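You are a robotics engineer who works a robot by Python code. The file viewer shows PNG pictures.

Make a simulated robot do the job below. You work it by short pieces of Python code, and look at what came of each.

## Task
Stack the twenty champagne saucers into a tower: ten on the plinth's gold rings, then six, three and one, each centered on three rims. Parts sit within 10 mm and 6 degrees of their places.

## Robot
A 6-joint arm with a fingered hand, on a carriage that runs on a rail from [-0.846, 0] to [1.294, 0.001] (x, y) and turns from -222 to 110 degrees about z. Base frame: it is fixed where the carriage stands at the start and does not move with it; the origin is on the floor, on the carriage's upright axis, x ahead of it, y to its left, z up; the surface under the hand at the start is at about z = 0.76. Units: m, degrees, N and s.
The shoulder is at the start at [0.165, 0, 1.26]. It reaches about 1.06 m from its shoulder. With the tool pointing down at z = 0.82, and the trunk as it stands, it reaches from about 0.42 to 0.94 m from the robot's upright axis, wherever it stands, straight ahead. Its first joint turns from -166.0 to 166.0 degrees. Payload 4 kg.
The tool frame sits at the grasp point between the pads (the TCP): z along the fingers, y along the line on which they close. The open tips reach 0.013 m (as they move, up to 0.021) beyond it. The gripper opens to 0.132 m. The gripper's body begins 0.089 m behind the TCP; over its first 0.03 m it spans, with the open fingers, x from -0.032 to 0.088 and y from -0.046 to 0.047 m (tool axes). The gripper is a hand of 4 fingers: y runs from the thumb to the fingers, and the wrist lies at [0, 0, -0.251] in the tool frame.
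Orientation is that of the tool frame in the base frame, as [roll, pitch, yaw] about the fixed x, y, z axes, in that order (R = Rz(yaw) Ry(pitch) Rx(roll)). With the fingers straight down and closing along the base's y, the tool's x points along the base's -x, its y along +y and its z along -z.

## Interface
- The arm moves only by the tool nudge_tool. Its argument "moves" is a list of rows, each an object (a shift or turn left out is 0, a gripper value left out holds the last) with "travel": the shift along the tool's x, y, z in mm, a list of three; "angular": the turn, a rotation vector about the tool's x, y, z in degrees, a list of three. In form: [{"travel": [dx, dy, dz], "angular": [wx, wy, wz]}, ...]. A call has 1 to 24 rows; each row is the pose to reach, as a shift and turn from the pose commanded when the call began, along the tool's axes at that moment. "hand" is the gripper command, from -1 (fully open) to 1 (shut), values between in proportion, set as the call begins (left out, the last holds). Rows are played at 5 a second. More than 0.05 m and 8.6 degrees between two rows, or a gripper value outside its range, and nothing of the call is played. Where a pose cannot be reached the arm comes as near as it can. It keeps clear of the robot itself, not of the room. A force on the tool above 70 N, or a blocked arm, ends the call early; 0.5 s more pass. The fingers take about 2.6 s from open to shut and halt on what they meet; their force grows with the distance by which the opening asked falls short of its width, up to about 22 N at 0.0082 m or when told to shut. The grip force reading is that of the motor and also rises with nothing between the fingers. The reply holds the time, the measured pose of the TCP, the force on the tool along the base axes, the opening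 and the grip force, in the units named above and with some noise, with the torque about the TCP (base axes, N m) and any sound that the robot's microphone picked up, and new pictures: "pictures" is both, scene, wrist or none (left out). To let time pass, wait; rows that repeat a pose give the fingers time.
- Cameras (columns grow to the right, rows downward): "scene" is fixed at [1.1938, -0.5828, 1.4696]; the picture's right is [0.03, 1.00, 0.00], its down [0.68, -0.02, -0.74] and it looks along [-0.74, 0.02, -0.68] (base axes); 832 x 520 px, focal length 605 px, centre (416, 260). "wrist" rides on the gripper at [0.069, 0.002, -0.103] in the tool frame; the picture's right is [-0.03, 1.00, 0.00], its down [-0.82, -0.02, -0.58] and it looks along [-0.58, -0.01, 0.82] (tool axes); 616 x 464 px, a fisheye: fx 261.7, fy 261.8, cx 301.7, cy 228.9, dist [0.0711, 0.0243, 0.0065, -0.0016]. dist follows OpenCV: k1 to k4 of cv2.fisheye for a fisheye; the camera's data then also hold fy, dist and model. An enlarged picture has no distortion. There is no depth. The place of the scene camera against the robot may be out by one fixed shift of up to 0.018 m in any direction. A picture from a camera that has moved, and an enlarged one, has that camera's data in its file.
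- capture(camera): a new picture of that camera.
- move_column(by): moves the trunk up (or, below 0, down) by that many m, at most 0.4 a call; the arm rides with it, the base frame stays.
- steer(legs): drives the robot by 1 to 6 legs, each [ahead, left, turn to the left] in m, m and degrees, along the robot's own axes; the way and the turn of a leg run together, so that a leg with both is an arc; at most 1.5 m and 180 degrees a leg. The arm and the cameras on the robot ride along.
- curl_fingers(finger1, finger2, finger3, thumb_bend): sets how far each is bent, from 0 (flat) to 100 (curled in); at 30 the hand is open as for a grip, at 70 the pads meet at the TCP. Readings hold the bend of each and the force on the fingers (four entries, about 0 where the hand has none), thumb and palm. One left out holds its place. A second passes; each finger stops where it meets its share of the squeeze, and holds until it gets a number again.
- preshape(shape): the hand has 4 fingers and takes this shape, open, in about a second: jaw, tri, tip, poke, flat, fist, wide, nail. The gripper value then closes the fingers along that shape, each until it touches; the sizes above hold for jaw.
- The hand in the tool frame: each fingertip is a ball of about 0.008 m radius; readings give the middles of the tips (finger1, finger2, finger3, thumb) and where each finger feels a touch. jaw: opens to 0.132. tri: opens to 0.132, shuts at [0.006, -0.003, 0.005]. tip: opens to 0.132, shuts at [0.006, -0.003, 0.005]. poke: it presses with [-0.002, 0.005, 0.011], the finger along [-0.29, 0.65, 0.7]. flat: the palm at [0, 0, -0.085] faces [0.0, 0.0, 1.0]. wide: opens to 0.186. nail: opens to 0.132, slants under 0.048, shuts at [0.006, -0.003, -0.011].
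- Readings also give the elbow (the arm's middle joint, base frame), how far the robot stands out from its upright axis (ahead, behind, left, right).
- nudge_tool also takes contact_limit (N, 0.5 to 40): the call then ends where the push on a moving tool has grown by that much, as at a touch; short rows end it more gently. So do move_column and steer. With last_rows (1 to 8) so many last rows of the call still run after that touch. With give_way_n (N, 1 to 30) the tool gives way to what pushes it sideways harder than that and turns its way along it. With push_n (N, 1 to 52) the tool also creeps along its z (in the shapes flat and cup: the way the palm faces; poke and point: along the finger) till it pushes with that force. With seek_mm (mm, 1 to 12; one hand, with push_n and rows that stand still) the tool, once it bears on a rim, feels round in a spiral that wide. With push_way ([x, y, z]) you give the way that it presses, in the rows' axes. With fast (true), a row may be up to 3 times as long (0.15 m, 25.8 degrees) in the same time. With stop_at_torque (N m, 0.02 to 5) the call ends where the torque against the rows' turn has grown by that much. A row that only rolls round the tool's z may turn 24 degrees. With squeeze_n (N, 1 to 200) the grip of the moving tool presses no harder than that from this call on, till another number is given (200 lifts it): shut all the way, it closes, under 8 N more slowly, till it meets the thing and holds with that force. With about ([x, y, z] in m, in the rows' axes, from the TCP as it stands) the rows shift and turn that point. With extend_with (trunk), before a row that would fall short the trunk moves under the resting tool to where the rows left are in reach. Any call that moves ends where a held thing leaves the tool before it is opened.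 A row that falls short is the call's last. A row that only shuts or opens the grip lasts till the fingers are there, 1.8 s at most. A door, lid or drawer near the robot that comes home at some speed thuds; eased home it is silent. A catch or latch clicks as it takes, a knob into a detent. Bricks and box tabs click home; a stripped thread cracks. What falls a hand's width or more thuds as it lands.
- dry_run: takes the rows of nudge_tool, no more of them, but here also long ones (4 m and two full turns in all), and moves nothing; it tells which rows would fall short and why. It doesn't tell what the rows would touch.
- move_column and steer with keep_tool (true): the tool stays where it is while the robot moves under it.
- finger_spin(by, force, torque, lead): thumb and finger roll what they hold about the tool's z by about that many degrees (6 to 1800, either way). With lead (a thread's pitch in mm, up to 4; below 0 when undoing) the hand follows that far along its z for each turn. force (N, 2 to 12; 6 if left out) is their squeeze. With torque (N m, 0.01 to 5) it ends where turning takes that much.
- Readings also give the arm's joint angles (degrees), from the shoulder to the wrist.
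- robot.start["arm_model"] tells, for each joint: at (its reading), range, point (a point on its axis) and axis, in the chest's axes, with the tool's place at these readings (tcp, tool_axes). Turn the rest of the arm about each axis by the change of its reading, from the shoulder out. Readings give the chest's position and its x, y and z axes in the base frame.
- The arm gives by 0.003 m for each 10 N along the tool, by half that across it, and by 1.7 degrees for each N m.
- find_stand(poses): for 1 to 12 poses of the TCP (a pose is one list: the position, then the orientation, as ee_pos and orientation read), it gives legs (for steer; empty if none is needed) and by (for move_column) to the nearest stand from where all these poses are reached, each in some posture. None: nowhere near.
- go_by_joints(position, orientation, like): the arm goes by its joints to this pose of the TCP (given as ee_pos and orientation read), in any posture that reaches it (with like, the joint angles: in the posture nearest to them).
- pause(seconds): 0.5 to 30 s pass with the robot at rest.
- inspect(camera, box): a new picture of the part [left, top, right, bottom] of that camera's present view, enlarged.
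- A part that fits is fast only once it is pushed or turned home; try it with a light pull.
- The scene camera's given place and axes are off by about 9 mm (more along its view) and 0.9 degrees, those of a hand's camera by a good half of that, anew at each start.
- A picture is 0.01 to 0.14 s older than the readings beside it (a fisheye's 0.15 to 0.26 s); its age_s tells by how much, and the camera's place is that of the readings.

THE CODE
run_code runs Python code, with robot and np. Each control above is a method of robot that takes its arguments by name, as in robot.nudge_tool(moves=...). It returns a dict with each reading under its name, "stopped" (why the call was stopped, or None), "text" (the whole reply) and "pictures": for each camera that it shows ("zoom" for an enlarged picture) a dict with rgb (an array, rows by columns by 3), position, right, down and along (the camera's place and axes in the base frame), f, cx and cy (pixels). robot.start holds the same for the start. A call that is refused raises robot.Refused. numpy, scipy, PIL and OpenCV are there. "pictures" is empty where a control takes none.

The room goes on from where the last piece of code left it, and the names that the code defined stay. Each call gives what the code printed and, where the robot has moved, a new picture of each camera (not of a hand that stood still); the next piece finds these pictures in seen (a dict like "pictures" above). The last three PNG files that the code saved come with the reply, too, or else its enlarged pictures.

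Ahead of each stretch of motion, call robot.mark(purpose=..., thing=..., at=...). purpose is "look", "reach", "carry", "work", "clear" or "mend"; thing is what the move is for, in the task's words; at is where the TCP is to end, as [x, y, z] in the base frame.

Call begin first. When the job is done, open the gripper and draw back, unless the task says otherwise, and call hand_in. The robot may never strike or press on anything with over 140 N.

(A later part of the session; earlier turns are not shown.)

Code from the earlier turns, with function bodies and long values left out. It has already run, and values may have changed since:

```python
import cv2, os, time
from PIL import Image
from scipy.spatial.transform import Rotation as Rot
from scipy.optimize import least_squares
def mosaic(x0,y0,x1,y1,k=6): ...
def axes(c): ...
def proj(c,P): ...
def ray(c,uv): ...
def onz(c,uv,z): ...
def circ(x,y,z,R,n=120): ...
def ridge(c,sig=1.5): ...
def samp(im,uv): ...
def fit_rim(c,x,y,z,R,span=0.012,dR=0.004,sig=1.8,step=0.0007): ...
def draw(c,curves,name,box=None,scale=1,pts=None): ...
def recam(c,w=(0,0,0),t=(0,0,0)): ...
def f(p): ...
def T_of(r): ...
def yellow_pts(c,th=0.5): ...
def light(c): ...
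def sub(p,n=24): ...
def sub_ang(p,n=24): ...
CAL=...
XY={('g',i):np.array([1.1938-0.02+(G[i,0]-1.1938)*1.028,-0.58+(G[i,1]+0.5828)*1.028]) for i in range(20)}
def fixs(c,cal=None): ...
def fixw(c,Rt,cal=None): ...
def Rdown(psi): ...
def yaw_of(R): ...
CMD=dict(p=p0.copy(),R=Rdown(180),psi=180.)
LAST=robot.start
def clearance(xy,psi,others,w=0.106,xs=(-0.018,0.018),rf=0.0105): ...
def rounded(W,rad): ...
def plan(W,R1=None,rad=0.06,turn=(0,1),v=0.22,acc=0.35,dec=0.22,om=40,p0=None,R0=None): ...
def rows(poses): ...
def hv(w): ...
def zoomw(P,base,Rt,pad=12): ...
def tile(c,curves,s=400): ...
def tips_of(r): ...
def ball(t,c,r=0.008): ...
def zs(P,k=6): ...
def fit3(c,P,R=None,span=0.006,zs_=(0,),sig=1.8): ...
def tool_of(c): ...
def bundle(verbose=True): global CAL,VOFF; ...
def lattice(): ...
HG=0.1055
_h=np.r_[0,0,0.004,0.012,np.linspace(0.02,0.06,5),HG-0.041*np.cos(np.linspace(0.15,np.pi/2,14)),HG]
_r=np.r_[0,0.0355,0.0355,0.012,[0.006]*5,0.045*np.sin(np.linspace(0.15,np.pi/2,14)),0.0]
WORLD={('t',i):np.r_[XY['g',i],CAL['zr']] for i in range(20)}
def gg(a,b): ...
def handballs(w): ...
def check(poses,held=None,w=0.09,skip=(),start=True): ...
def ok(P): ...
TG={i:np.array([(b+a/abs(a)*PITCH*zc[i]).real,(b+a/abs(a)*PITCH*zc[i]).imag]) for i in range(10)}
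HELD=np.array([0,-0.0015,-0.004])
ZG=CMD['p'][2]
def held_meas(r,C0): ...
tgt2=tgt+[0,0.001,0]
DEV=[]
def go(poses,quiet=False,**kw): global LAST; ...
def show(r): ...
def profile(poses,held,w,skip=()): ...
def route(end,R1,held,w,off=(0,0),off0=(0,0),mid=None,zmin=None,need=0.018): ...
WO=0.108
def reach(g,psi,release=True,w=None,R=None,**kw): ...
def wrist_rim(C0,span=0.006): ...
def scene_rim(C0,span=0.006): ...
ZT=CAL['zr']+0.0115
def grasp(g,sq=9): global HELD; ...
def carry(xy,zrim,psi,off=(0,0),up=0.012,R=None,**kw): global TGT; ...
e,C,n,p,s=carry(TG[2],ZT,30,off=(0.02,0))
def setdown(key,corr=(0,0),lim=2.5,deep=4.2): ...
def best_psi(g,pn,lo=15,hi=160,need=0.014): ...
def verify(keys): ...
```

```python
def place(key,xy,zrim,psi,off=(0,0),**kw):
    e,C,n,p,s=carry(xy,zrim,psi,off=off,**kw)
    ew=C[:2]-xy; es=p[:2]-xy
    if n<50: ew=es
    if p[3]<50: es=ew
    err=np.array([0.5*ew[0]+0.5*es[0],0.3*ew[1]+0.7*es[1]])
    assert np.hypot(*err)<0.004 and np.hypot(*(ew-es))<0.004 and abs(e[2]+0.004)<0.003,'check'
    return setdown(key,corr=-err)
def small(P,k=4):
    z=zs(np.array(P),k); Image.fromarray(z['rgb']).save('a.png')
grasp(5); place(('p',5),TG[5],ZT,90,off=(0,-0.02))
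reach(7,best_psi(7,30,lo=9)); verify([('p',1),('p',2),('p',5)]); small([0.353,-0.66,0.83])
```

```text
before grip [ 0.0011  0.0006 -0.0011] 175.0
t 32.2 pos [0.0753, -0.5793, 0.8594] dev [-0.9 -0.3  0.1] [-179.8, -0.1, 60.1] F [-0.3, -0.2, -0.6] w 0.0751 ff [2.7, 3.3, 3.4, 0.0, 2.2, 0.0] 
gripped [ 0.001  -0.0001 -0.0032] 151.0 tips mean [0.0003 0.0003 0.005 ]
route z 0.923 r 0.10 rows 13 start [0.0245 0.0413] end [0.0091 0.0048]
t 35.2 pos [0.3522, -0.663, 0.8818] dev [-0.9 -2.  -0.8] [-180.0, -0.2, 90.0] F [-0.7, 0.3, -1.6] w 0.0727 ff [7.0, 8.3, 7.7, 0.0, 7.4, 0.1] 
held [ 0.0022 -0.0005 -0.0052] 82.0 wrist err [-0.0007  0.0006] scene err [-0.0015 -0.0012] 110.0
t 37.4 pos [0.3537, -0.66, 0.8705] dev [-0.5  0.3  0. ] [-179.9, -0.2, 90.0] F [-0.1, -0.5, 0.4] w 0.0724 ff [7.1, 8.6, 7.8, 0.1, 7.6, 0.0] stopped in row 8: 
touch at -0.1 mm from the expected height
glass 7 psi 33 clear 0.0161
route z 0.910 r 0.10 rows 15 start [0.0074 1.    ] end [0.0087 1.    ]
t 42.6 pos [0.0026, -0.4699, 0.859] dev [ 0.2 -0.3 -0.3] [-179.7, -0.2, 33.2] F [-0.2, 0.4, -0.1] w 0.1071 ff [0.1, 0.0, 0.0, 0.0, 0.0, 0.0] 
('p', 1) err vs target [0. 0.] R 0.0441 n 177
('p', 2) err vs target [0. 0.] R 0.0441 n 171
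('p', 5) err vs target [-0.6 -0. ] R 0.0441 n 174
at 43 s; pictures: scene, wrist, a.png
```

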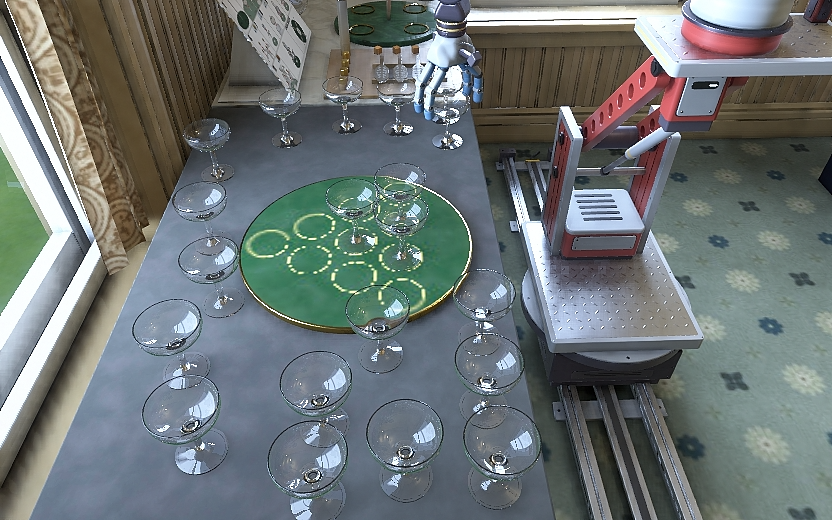

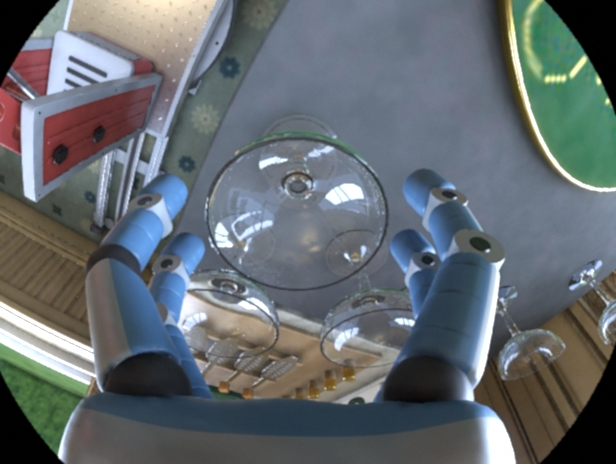

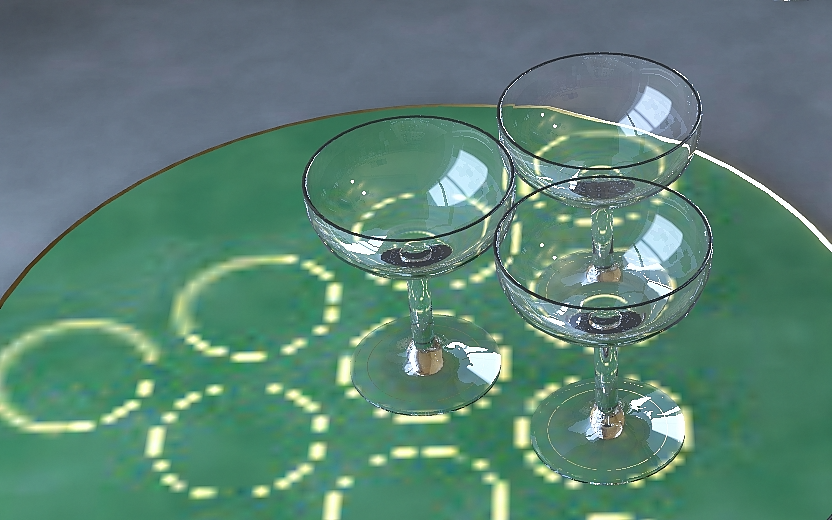

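```python
def grasp(g,sq=9):
    global HELD
    e,C,n,zw,pts=wrist_rim(WORLD['t',g]); print('before grip',e,n)
    assert n>60 and np.hypot(*e[:2])<0.004, 'off centre'
    robot.mark(purpose='reach',thing='champagne saucer',at=[float(a) for a in CMD['p']])
    r=go([(CMD['p'],CMD['R'])],hand=1,squeeze_n=sq)
    if r['grip_force']<sq*0.7: r=robot.pause(seconds=0.5); show(r)
    e,C,n,zw,pts=wrist_rim(WORLD['t',g]); ft=np.array(r['fingertips']); print('gripped',e,n,'tips mean',ft.mean(0))
    assert 0.066<r['grip_width']<0.084 and n>50 and r['grip_force']>sq*0.6
    HELD=np.r_[e[:2],-0.004]; WORLD.pop(('t',g)); return r
def freedir(deg,d=0.02): return (d*np.cos(np.radians(deg)),d*np.sin(np.radians(deg)))
grasp(7); place(('p',4),TG[4],ZT,30,off=freedir(210))
reach(4,best_psi(4,150,hi=135)); verify([('p',1),('p',4),('p',5)]); small([0.353,-0.66,0.83])
```

```text
before grip [ 0.0012 -0.0001 -0.0007] 177.0
t 44.7 pos [0.0027, -0.47, 0.8591] dev [ 0.3 -0.4 -0.2] [-179.7, -0.1, 33.2] F [0.7, 0.1, -0.1] w 0.0748 ff [5.8, 5.0, 5.8, 0.1, 4.7, 0.0] 
gripped [ 0.001  -0.0009 -0.0029] 151.0 tips mean [-0.     -0.0008  0.005 ]
route z 0.913 r 0.10 rows 13 start [0.017  0.0179] end [0.0088 0.0045]
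t 47.8 pos [0.258, -0.661, 0.8823] dev [-0.6  0.1 -0.3] [180.0, -0.3, 29.9] F [0.7, 0.1, -0.8] w 0.0735 ff [8.0, 7.4, 8.0, 0.0, 7.1, 0.0] 
held [ 0.0011 -0.0012 -0.0031] 132.0 wrist err [0.001  0.0008] scene err [ 0.0003 -0.0011] 106.0
t 49.9 pos [0.2581, -0.6617, 0.8719] dev [ 0.2 -1.1 -0. ] [180.0, -0.3, 29.9] F [0.1, -0.8, 0.7] w 0.0735 ff [7.9, 7.3, 8.0, 0.0, 6.8, 0.0] stopped in row 8: 
touch at 1.3 mm from the expected height
glass 4 psi 90 clear 0.0395
route z 0.912 r 0.10 rows 14 start [0.008 1.   ] end [0.0087 1.    ]
t 54.8 pos [-0.0588, -0.5795, 0.8586] dev [-1.   0.  -0.7] [179.9, 0.1, 90.0] F [-0.3, 0.0, -0.1] w 0.1075 ff [0.0, 0.0, 0.0, 0.0, 0.0, 0.0] 
('p', 1) err vs target [ 0. -0.] R 0.0441 n 177
('p', 4) err vs target [-2.7 -1.2] R 0.0441 n 179
('p', 5) err vs target [-0.  0.] R 0.0441 n 178
at 55 s; pictures: scene, wrist, a.png
```

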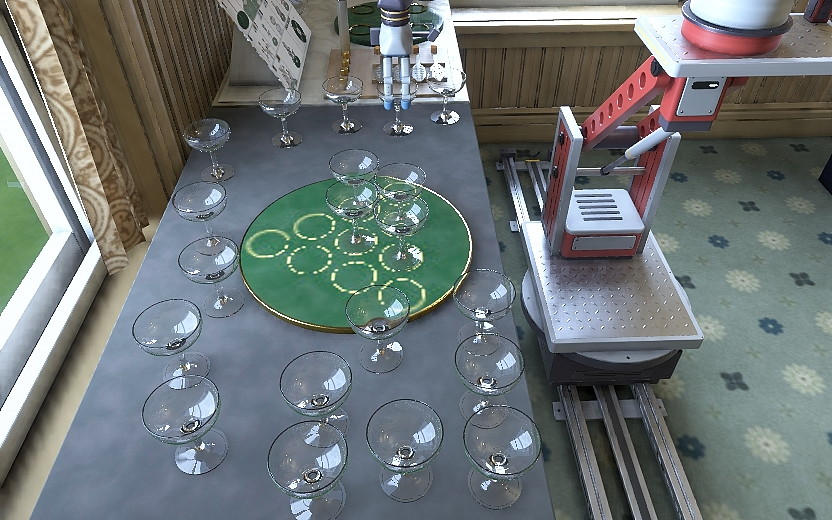

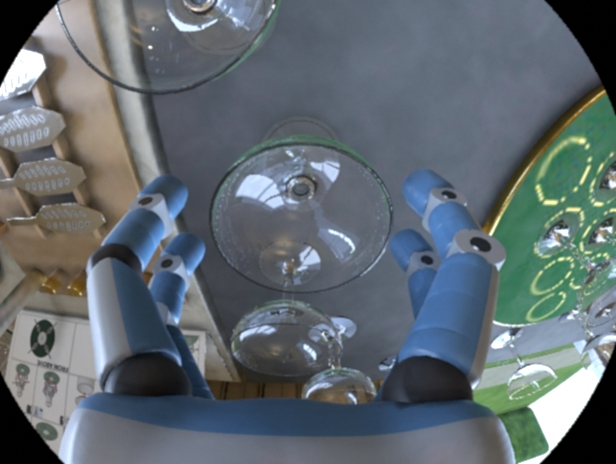

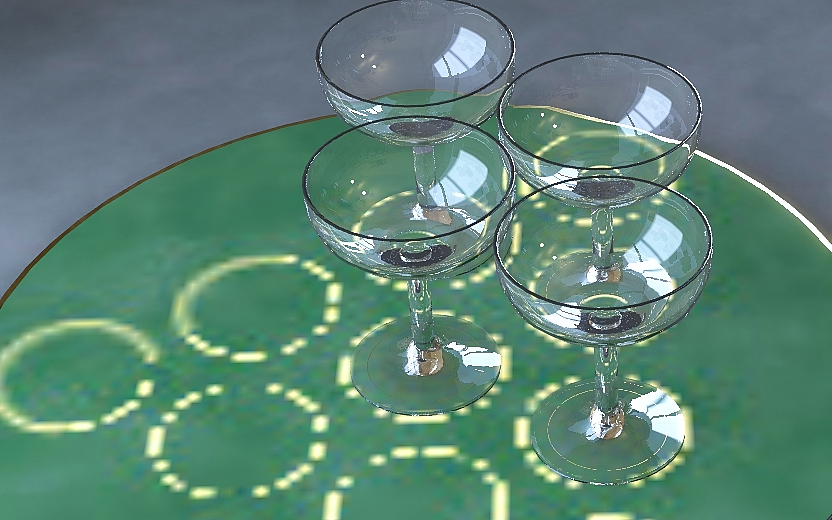

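```python
def footzoom(): return dict(robot.inspect(camera='wrist',box=[240,100,356,216])['pictures']['zoom'])
f0=footzoom(); e0=wrist_rim(WORLD['t',4])
grasp(4); f1=footzoom()
e,C,n,p,s=carry(TG[6],ZT,150,off=freedir(-30)); f2=footzoom()
z=zs(np.r_[TG[6],ZT-0.05],5); Image.fromarray(z['rgb']).save('b.png'); sfoot=z
Image.fromarray(np.hstack([f['rgb'] for f in (f0,f1,f2)])).save('a.png')
```

```text
before grip [-0.0004  0.0017 -0.0018] 169.0
t 57.1 pos [-0.0586, -0.5794, 0.8587] dev [-0.8  0.1 -0.6] [179.9, 0.1, 90.0] F [0.2, -0.3, -0.9] w 0.0737 ff [5.4, 5.7, 6.1, 0.0, 5.1, 0.1] 
gripped [-0.0005  0.0003 -0.0034] 145.0 tips mean [0.     0.0012 0.0053]
route z 1.003 r 0.06 rows 23 start [0.0392 0.0307] end [0.008  0.0052]
t 62.2 pos [0.4458, -0.6608, 0.8811] dev [-0.5 -0.6 -1.5] [179.9, -0.2, 149.8] F [-0.2, -0.9, -1.6] w 0.0592 ff [3.7, 3.6, 3.2, 0.0, 4.6, 0.0] 
held [-0.0021 -0.0021 -0.0065] 55.0 wrist err [-0.0001 -0.0024] scene err [-0.0016  0.0031] 33.0
at 62 s; pictures: scene, wrist, b.png, a.png
```

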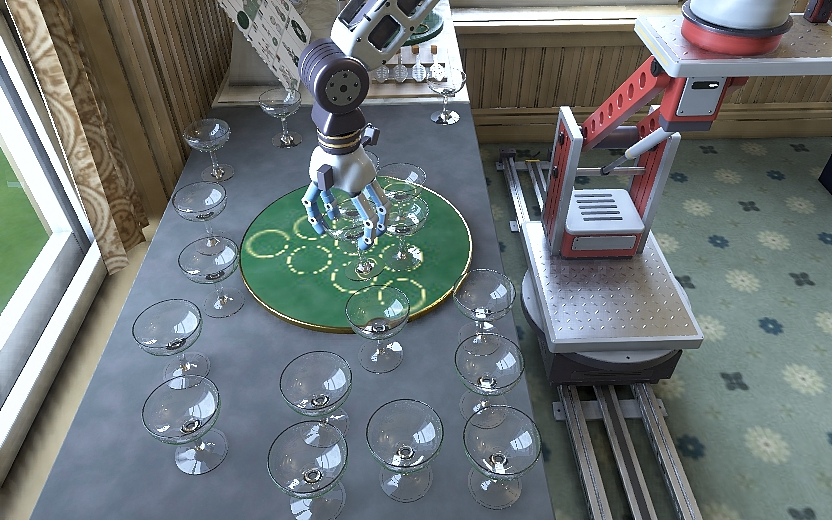

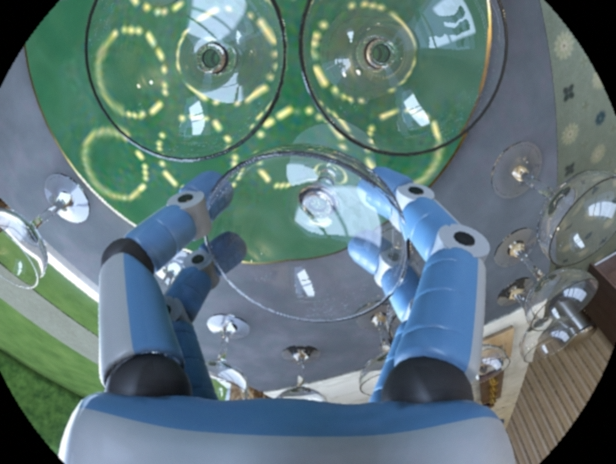

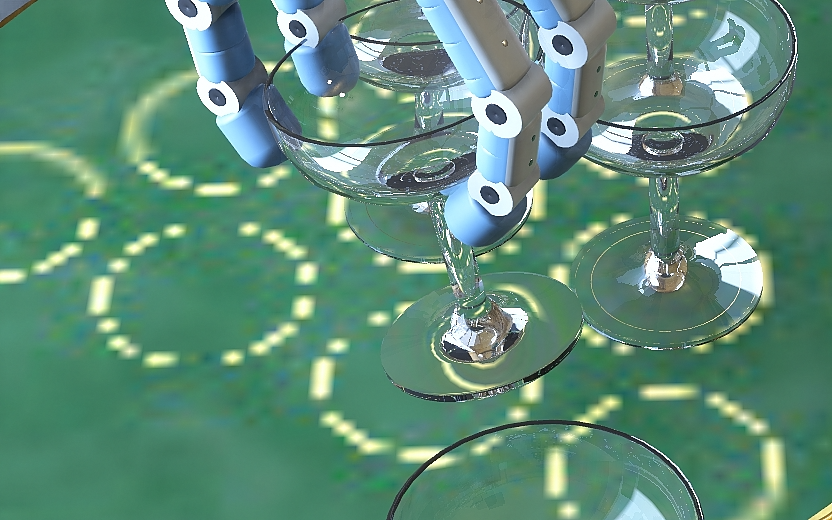

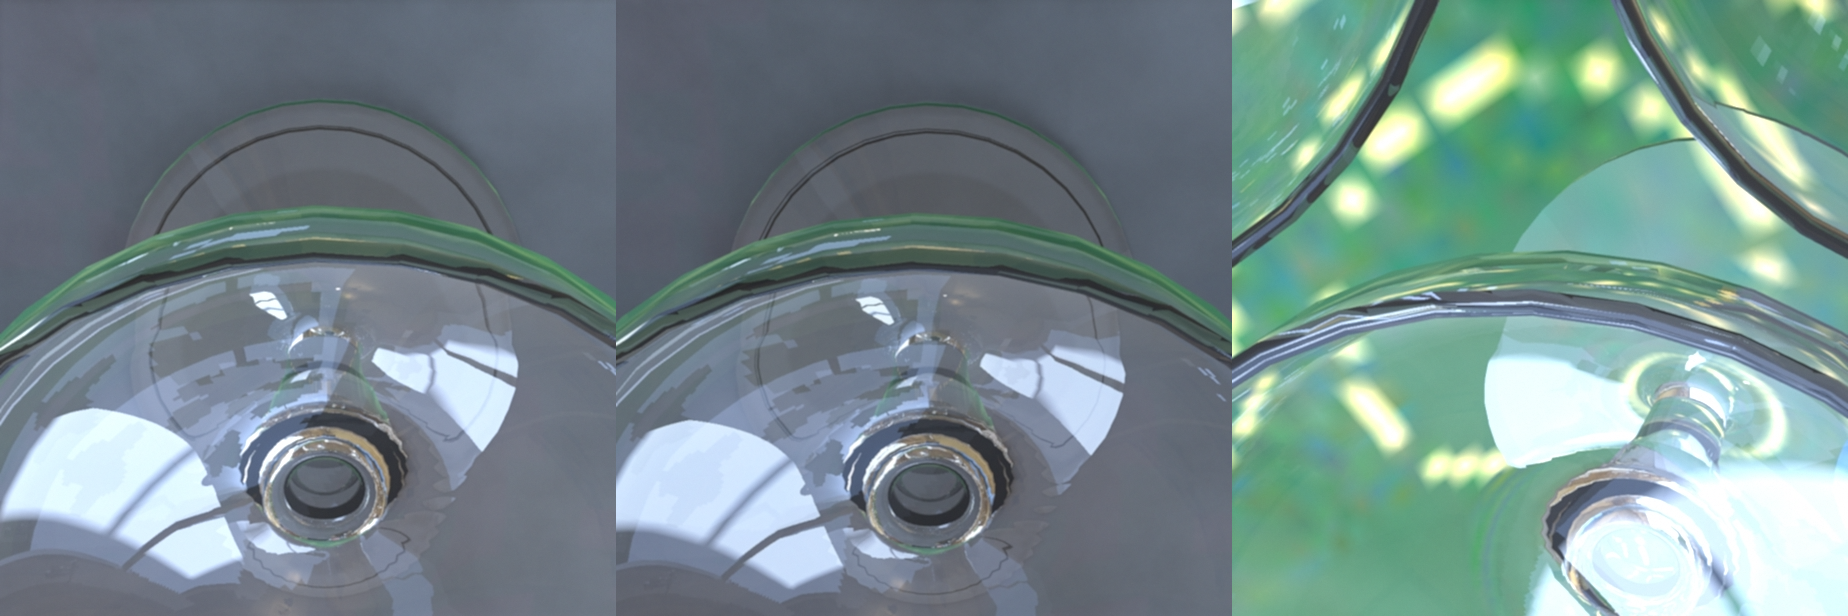

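```python
print(LAST['text'])
verify([k for k in WORLD if k[0]=='p']+[('t',8),('t',3)])
def circ3(C,n,R,m=120):
    n=n/np.linalg.norm(n); a=np.cross([0,1,0],n); a/=np.linalg.norm(a); b=np.cross(n,a); th=np.linspace(0,2*np.pi,m,endpoint=False)[:,None]
    return C+R*(np.cos(th)*a+np.sin(th)*b)
def fit_pose(cams,x0,span,iters=4000,seed=0,foot=True):
    # x: rim centre, tilt of the axis (nx,ny)
    ims=[(c,np.sqrt(np.maximum(cv2.GaussianBlur(ridge(c,sig),(0,0),1.5),0))) for c,sig in cams]
    def sc(x):
        n=np.array([x[3],x[4],1.]); n/=np.linalg.norm(n); P=circ3(x[:3],n,CAL['R'],80)
        return -sum(samp(im,proj(c,P)).mean() for c,im in ims)
    from scipy.optimize import differential_evolution
    r=differential_evolution(sc,[(a-s,a+s) for a,s in zip(x0,span)],seed=seed,popsize=25,maxiter=120,tol=1e-4)
    return r.x,-r.fun
zw=dict(robot.inspect(camera='wrist',box=[170,90,440,360])['pictures']['zoom']); cw=fixw(zw,tool_of(zw)[1]); cs=fixs(zs(CMD['p']-[0,0,0.03],5))
x,sc=fit_pose([(cw,2.5),(cs,1.5)],np.r_[CMD['p']+[0,0,0.012],0,-0.15],[.012,.012,.012,.25,.25]); print(x,sc)
n=np.r_[x[3:],1]; n/=np.linalg.norm(n); print('tilt',np.degrees(np.arccos(n[2])),'rim in tool',CMD['R'].T@(x[:3]-CMD['p']),'axis in tool',CMD['R'].T@n,'foot',x[:3]-n*HG)
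cur=[circ3(x[:3],n,CAL['R'],30),circ3(x[:3]-n*HG,n,0.0355,30)]
Image.fromarray(np.hstack([tile(cw,cur,600),tile(cs,cur,600)])).save('a.png')
```

```text
time_s: 62.2
ee_pos: [0.4458, -0.6608, 0.8811]
orientation: [179.9, -0.2, 149.8]
wrist_force: [-0.2, -0.9, -1.6]
moment: [-0.02, 0.02, -0.02]
grip_width: 0.0592
grip_force: 8.7
shape: jaw
bend: [51.0, 52.0, 53.0, 52.0]
finger forces: [3.7, 3.6, 3.2, 0.0, 4.6, 0.0]
fingertips: [[0.0181, 0.0395, 0.0038], [-0.0178, 0.037, 0.0049], [-0.0183, -0.0368, 0.0055], [0.0193, -0.0376, 0.0047]]
touch: [[0.0177, 0.0411, -0.0087], [-0.0167, 0.0431, -0.0135], [-0.0174, -0.0305, 0.0012], [0.0172, -0.038, -0.015]]
joint angles: [66.9, 71.4, 0.0, 61.1, -0.1, 47.8, -126.6]
elbow: [0.3261, -0.3801, 1.3561]
joints allow a turn about the tool's z of: [300.0, -40.0]
trunk travel left (down, up): [-0.574, 0.054]
robot x, y, heading: [-0.0008, -0.0008, -0.1]
stands out: [1.524, 1.076, 0.238, 0.734]
chest position: [0.1642, 0.0008, 1.2593]
chest axes: [[1.0, 0.0, -0.0001], [0.0, 1.0, 0.0001], [0.0001, -0.0001, 1.0]]
('p', 1) err vs target [-0. -0.] R 0.0441 n 148
('p', 2) err vs target [ 0.1 -0.1] R 0.0441 n 123
('p', 5) err vs target [ 0.9 -0.3] R 0.0433 n 29
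('p', 4) err vs target [-0.4  0.4] R 0.0436 n 50
('t', 8) err vs target [ 0.1 -0. ] R 0.0440 n 156
('t', 3) err vs target [-1.5  3.4] R 0.0434 n 0
[ 0.4447 -0.658   0.9033 -0.1402 -0.1732] 0.74414384
tilt 12.562797368221005 rim in tool [ 0.0026  0.0011 -0.0207] axis in tool [ 0.034  -0.2148 -0.9761] foot [ 0.4591 -0.6401  0.8003]
at 62 s; pictures: a.png
```

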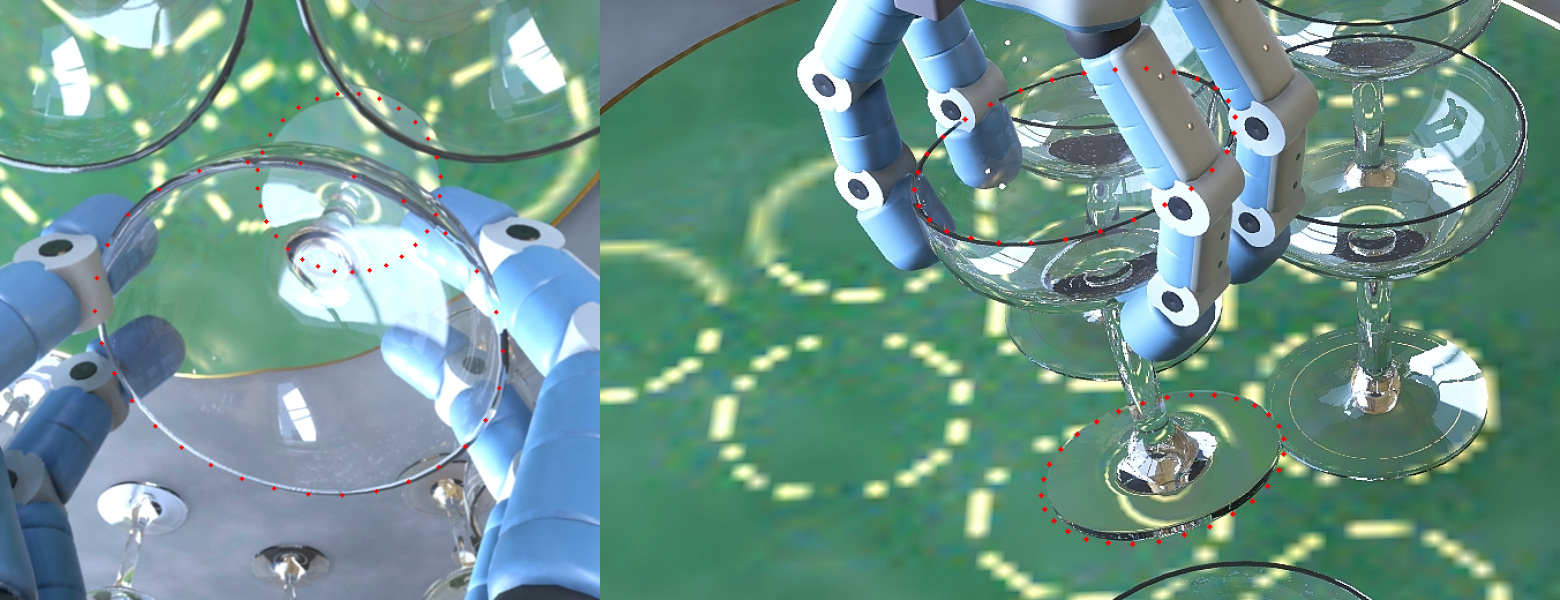

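```python
zw=dict(robot.inspect(camera='wrist',box=[70,0,310,240])['pictures']['zoom']); c=fixw(zw,tool_of(zw)[1]); T=[]
p,pts=fit_rim(c,*WORLD['p',5],CAL['R'],span=0.006,dR=0.002,sig=2.2); print(p,p[:2]-WORLD['p',5][:2]); T.append(tile(c,[circ(*WORLD['p',5],CAL['R'],40)]))
zw=dict(robot.inspect(camera='wrist',box=[280,0,520,240])['pictures']['zoom']); c=fixw(zw,tool_of(zw)[1])
p,pts=fit_rim(c,*WORLD['p',2],CAL['R'],span=0.006,dR=0.002,sig=2.2); print(p,p[:2]-WORLD['p',2][:2]); T.append(tile(c,[circ(*WORLD['p',2],CAL['R'],40)]))
c=fixs(zs(WORLD['p',4])); T.append(tile(c,[circ(*WORLD['p',4],CAL['R'],30)]))
Image.fromarray(np.hstack(T)).save('a.png')
```

```text
[  0.3537  -0.6588   0.0436 132.       0.4679] [0.0014 0.0012]
[  0.401   -0.5782   0.0438 125.       0.4332] [0.0012 0.0006]
at 62 s; pictures: a.png
```

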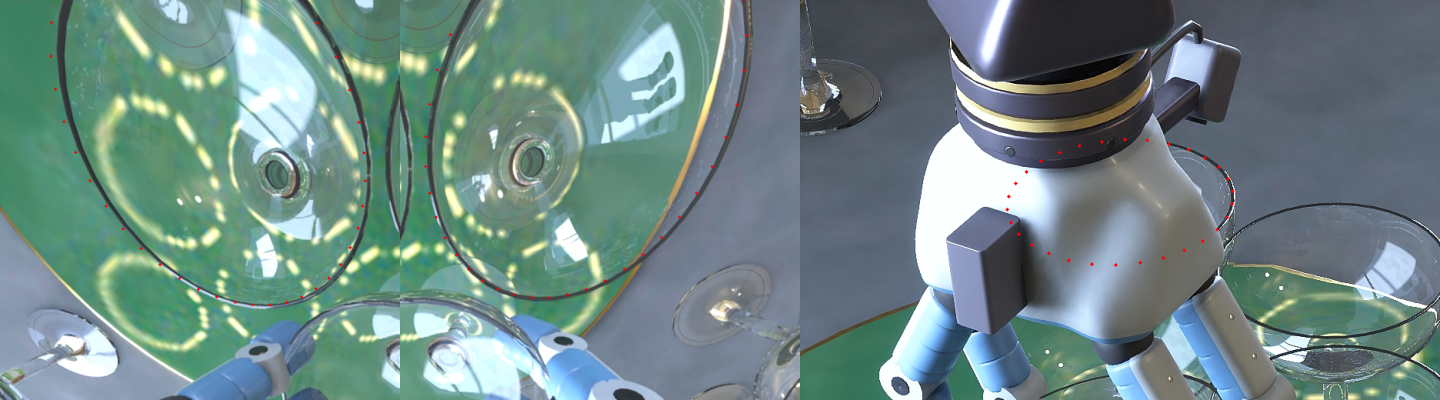

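```python
HELD=CMD['R'].T@(x[:3]-CMD['p']); AX=CMD['R'].T@n
def upright(R,ax):
    n=R@ax; v=np.cross(n,[0,0,1]); return Rot.from_rotvec(v/np.linalg.norm(v)*np.arccos(n[2])).as_matrix()@R
R1=upright(CMD['R'],AX); C0=x[:3].copy(); C1=np.r_[TG[6]+freedir(-30,0.001),ZT+0.014]
rv=Rot.from_matrix(R1@CMD['R'].T).as_rotvec(); P=[]
for u in (0.08,0.28,0.5,0.72,0.92,1.0):
    R=Rot.from_rotvec(rv*u).as_matrix()@CMD['R']; P.append((C0+(C1-C0)*u**1.5-R@HELD,R))
print(profile(P,HELD,0.076)[1].round(4).T); assert ok(P)
robot.mark(purpose='mend',thing='champagne saucer',at=[float(a) for a in P[-1][0]])
r=go(P)
def pose_now(C,nxy=(0,0),sp=0.006,st=0.08):
    zw=dict(robot.inspect(camera='wrist',box=[170,90,440,360])['pictures']['zoom']); cw=fixw(zw,tool_of(zw)[1]); cs=fixs(zs(C-[0,0,0.045],5))
    x,sc=fit_pose([(cw,2.5),(cs,1.5)],np.r_[C,nxy],[sp]*3+[st]*2)
    n=np.r_[x[3:],1]; n/=np.linalg.norm(n); print('rim',x[:3],'tilt %.1f'%np.degrees(np.arccos(n[2])),'foot',x[:3]-n*HG,'score',sc)
    cur=[circ3(x[:3],n,CAL['R'],30),circ3(x[:3]-n*HG,n,0.0355,30)]
    Image.fromarray(np.hstack([tile(cw,cur,600),tile(cs,cur,600)])).save('a.png'); return x[:3],n
C,n=pose_now(C1); print(TG[6])
```

```text
[[0.0079 0.0078 0.0077 0.0077 0.0079 0.0085 0.0089 0.0098 0.0099 0.0102 0.0108 0.0112 0.0114]
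 [0.0103 0.0103 0.0104 0.0098 0.0096 0.0083 0.0089 0.0081 0.0076 0.0076 0.0068 0.007  0.0073]]
t 63.8 pos [0.4451, -0.6671, 0.8683] dev [-1.5 -0.6 -0.3] [-167.4, -1.9, 149.8] F [-0.3, -0.4, -1.2] w 0.0593 ff [4.4, 3.5, 3.3, 0.0, 4.8, 0.0] 
rim [ 0.4471 -0.6596  0.8881] tilt 0.6 foot [ 0.4481 -0.6593  0.7826] score 0.82889044
[ 0.447  -0.6602]
at 64 s; pictures: scene, wrist, a.png
```

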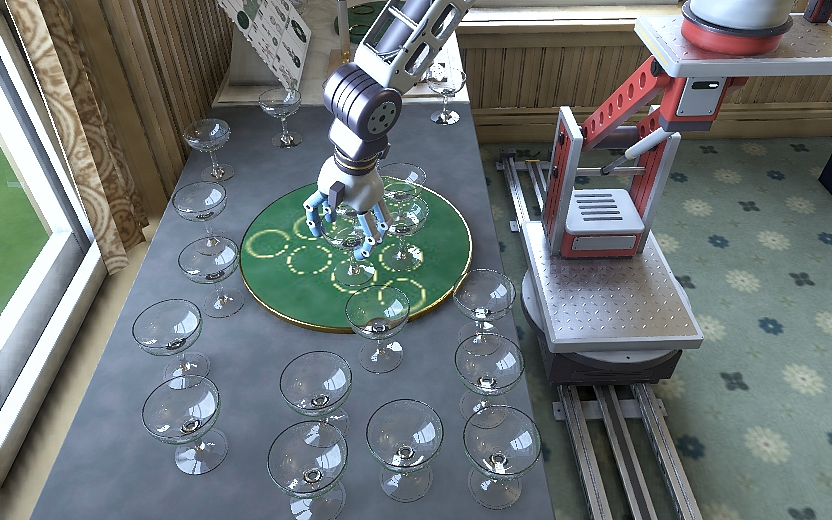

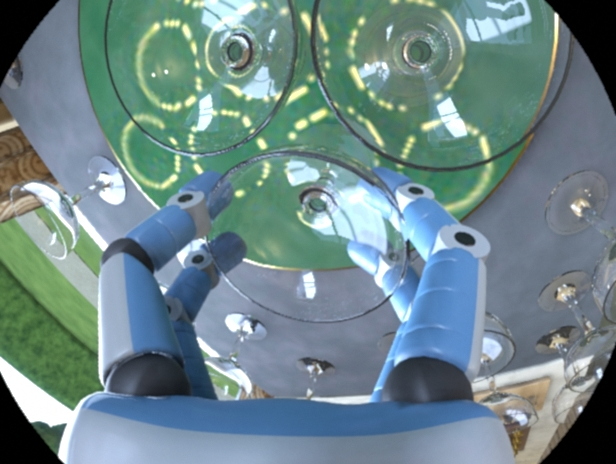

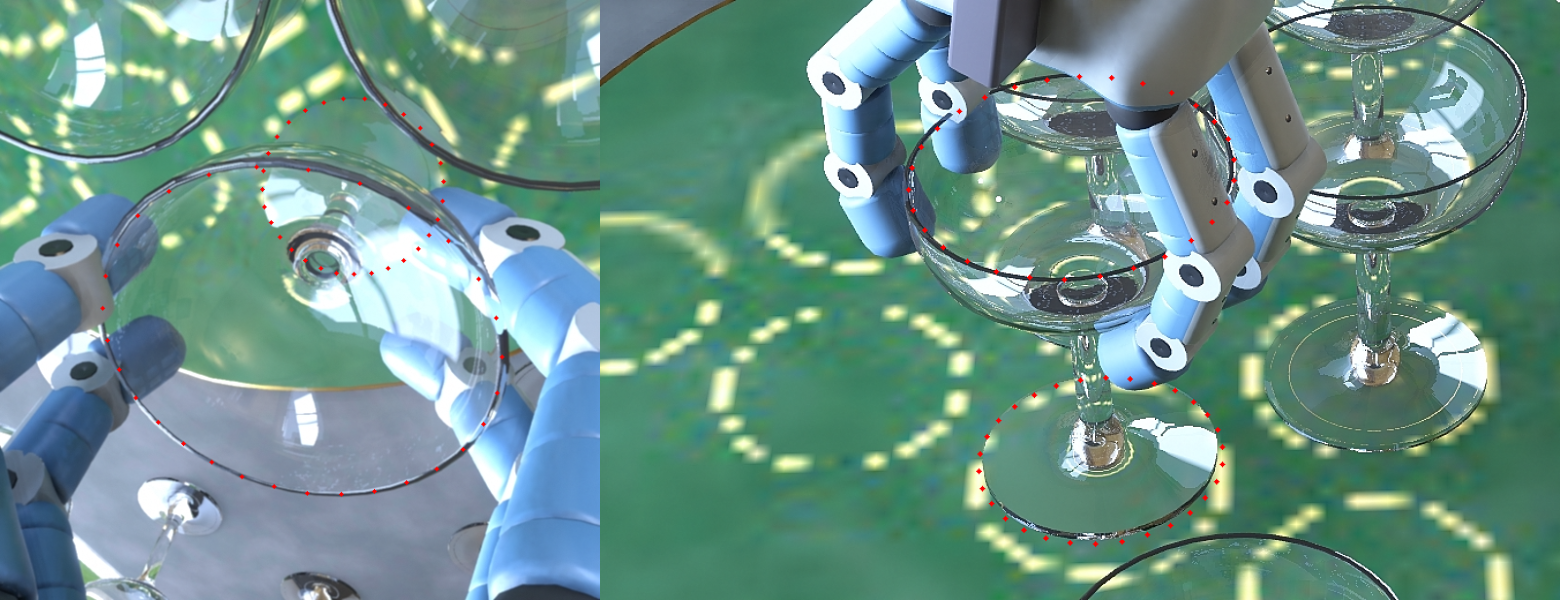

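```python
foot=C-n*HG; HELD=CMD['R'].T@(np.r_[foot[:2],C[2]]-CMD['p']); TGT=np.r_[TG[6],ZT]
setdown(('p',6),corr=(0.0003,0.0003))
robot.mark(purpose='clear',thing='champagne saucer',at=[float(a) for a in CMD['p']])
r=go([(CMD['p'],CMD['R'])],hand=hv(0.12))
C,n=pose_now(WORLD['p',6],sp=0.004,st=0.05)
```

```text
t 66.0 pos [0.4447, -0.6665, 0.8546] dev [-1.1  0.6  0. ] [-167.4, -1.9, 149.8] F [0.3, 0.0, 0.0] w 0.0592 ff [4.6, 3.5, 3.0, 0.0, 5.4, 0.0] stopped in row 9: 
touch at -0.4 mm from the expected height
t 68.1 pos [0.4447, -0.6666, 0.8547] dev [-1.1  0.5  0.1] [-167.4, -1.9, 149.8] F [-1.0, -0.2, 0.1] w 0.1198 ff [0.0, 0.0, 0.1, 0.1, 0.1, 0.1] 
rim [ 0.4473 -0.6601  0.8752] tilt 0.6 foot [ 0.448  -0.6592  0.7697] score 1.0084045
at 68 s; pictures: scene, wrist, a.png
```

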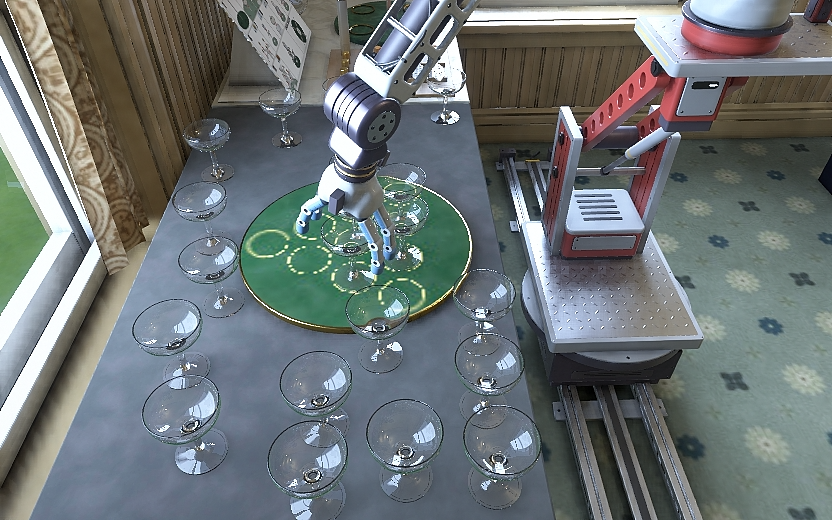

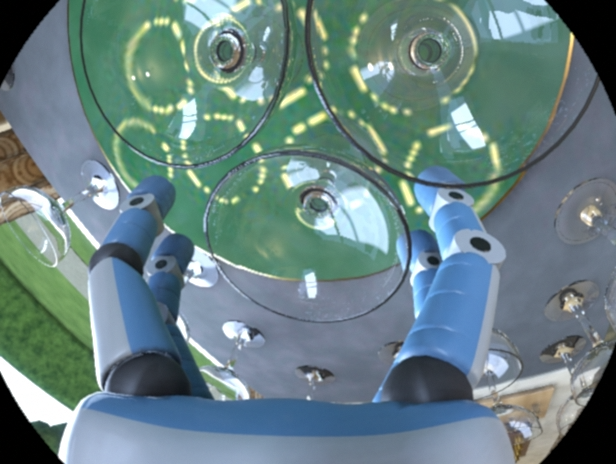

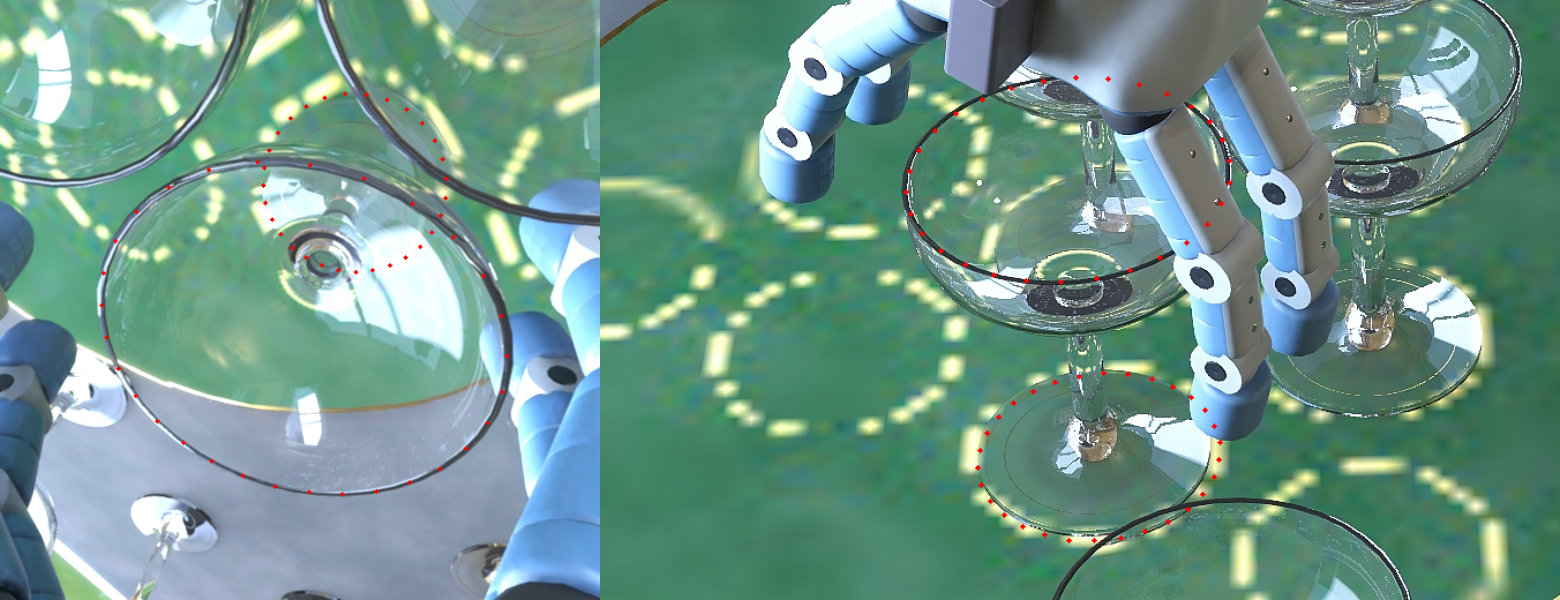

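```python
_r[2:4]=[0.0345,0.012]; _r[1]=0.0345
ZG=0.8603
zt=-CMD['R'][:,2]
reach(8,132,release=False,w=0.12,off0=zt[:2]*0.045); verify([k for k in WORLD if k[0]=='p'])
def grasp(g,w=0.0735,sq=8):
    global HELD,PRE
    e,C,n,zw,pts=wrist_rim(WORLD['t',g]); print('before grip',e,n); PRE=e
    assert n>60 and np.hypot(*e[:2])<0.004, 'off centre'
    robot.mark(purpose='reach',thing='champagne saucer',at=[float(a) for a in CMD['p']])
    r=go([(CMD['p'],CMD['R'])],hand=hv(w),squeeze_n=sq)
    if r['grip_force']<1.5: r=robot.pause(seconds=0.5); show(r)
    e,C,n,zw,pts=wrist_rim(WORLD['t',g]); ft=np.array(r['fingertips']); print('gripped',e,n,'tips mean',ft.mean(0),'gf',r['grip_force'],r.get('touch'))
    HELD=np.r_[e[:2],CMD['R'][:,2]@(WORLD['t',g]-CMD['p'])]; WORLD.pop(('t',g))
    assert 0.066<r['grip_width']<0.084 and n>50 and min(np.array(r['finger forces'])[[0,1,2,4]])>1.0
    return r
grasp(8); small(CMD['p'],6)
```

```text
route z 0.920 r 0.04 rows 21 start [0.0069 1.    ] end [0.0142 1.    ]
t 72.7 pos [-0.106, -0.4673, 0.8581] dev [-0.9 -0.1 -2.2] [179.9, 0.0, 131.8] F [0.2, 0.7, 0.1] w 0.1201 ff [0.0, 0.1, 0.1, 0.1, 0.0, 0.0] 
('p', 1) err vs target [0.  0.1] R 0.0441 n 176
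('p', 2) err vs target [-0.   0.1] R 0.0441 n 171
('p', 5) err vs target [ 0. -0.] R 0.0441 n 176
('p', 4) err vs target [ 0. -0.] R 0.0441 n 178
('p', 6) err vs target [-0.4 -0.3] R 0.0441 n 176
before grip [-0.0013  0.0007 -0.0036] 120.0
t 74.8 pos [-0.1058, -0.4673, 0.8581] dev [-0.7 -0.1 -2.2] [179.9, 0.0, 131.8] F [0.2, 1.4, 0.4] w 0.076 ff [4.7, 4.6, 7.8, 0.0, 1.4, 0.1] 
gripped [-0.0012 -0.0029 -0.0051] 93.0 tips mean [ 0.0001 -0.0026  0.0051] gf 6.5 [[0.0151, 0.0378, 0.0041], [-0.0158, 0.0382, 0.0042], [-0.0171, -0.0425, 0.0054], [0.0161, -0.0405, -0.0001]]
at 75 s; pictures: scene, wrist, a.png
```

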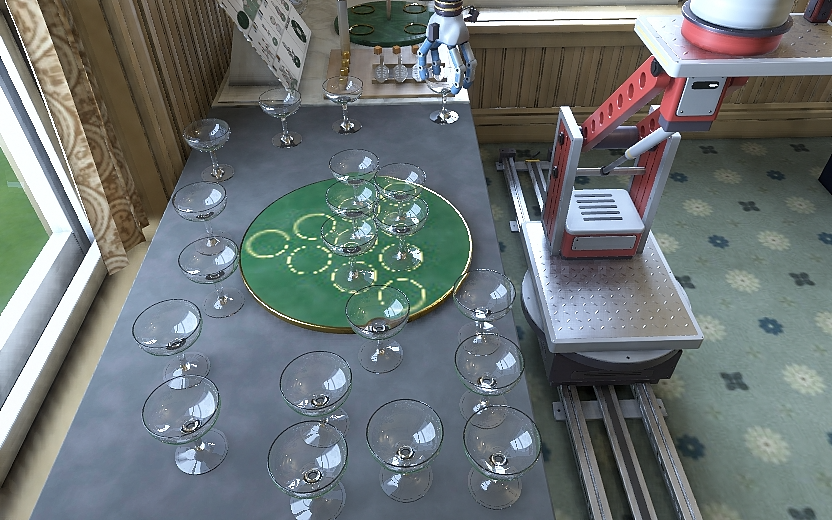

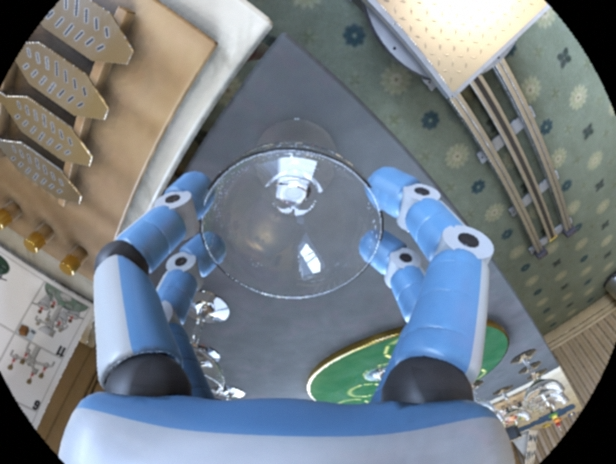

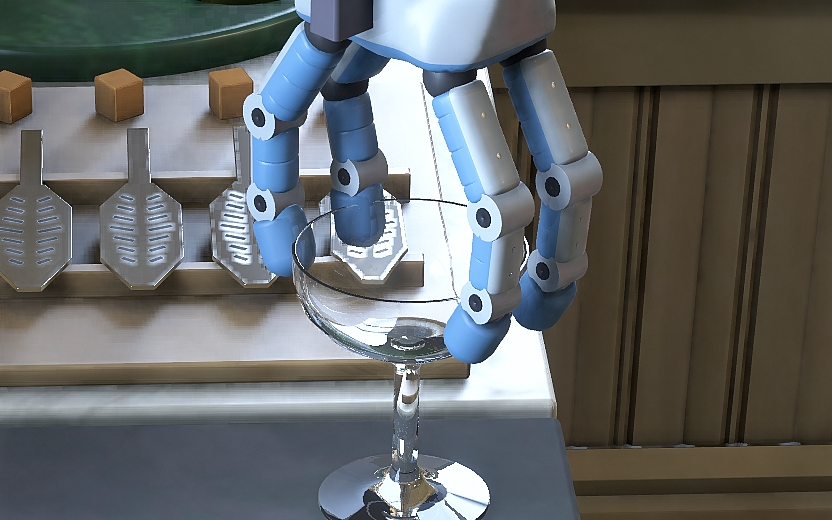

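```python
def fit5(c,x0,sig=2.5,sp=0.004,st=0.08):
    x,sc=fit_pose([(c,sig)],x0,[sp]*3+[st]*2); im=ridge(c,sig)
    for w in (5,3):
        n=np.r_[x[3:],1]; uv=proj(c,circ3(x[:3],n,CAL['R'],240)); t=np.roll(uv,-1,0)-np.roll(uv,1,0); nn=np.c_[t[:,1],-t[:,0]]; nn/=np.linalg.norm(nn,axis=1)[:,None]
        d=np.arange(-w,w+.01,.25); v=samp(im,uv[:,None]+nn[:,None]*d[None,:,None]); i=v.argmax(1); okk=(v.max(1)>0.1)&(i>0)&(i<len(d)-1)
        pts=(uv+nn*d[i][:,None])[okk]; D=ray(c,pts)
        def f(x):
            n=np.r_[x[3:],1]; n/=np.linalg.norm(n); Q=c['position']+D*(((x[:3]-c['position'])@n)/(D@n))[:,None]
            return np.linalg.norm(Q-x[:3],axis=1)-CAL['R']
        x=least_squares(f,x,loss='cauchy',f_scale=0.0003,x_scale=[.001]*3+[.02]*2).x
    return x,int((abs(f(x))<0.0005).sum())
def inhand(guess,sp=0.005,st=0.1,zw=None):
    zw=zw or dict(robot.inspect(camera='wrist',box=[170,80,430,340])['pictures']['zoom']); pt,Rc=tool_of(zw); c=fixw(zw,Rc)
    x,m=fit5(c,np.r_[pt+Rc@guess,0,0],sp=sp,st=st); n=np.r_[x[3:],1]; n/=np.linalg.norm(n)
    return Rc.T@(x[:3]-pt),Rc.T@n,m
print('upright reference',inhand(np.array([0,0,-0.003]),zw=e0[3]))
print('now',inhand(np.array([0,-0.002,-0.004])))
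HELD[2]=-0.003
e,C,n,p,s=carry(TG[0],ZT,150,off=freedir(150))
print('held',inhand(HELD)); C,n=pose_now(CMD['p']+CMD['R']@HELD); print(TG[0])
```

```text
upright reference (array([-0.0003,  0.0018, -0.0019]), array([-0.0014,  0.0051, -1.    ]), 226)
now (array([-0.0011, -0.003 , -0.0051]), array([ 0.0003, -0.0085, -1.    ]), 123)
route z 0.914 r 0.10 rows 13 start [1. 1.] end [0.0081 0.0048]
t 77.9 pos [0.212, -0.575, 0.8841] dev [-0.5  0.2  0.5] [-179.9, 0.3, 149.9] F [0.1, 0.3, -0.9] w 0.0755 ff [5.4, 4.7, 8.1, 0.1, 1.6, 0.0] 
held [-0.0009 -0.0035 -0.005 ] 116.0 wrist err [-0.0018  0.0004] scene err [-0.0031  0.0004] 113.0
held (array([-0.0015, -0.0034, -0.0038]), array([ 0.0118, -0.0184, -0.9998]), 181)
rim [ 0.2107 -0.5778  0.8877] tilt 0.6 foot [ 0.2115 -0.5772  0.7822] score 0.9123136
[ 0.2121 -0.5783]
at 78 s; pictures: scene, wrist, a.png
```

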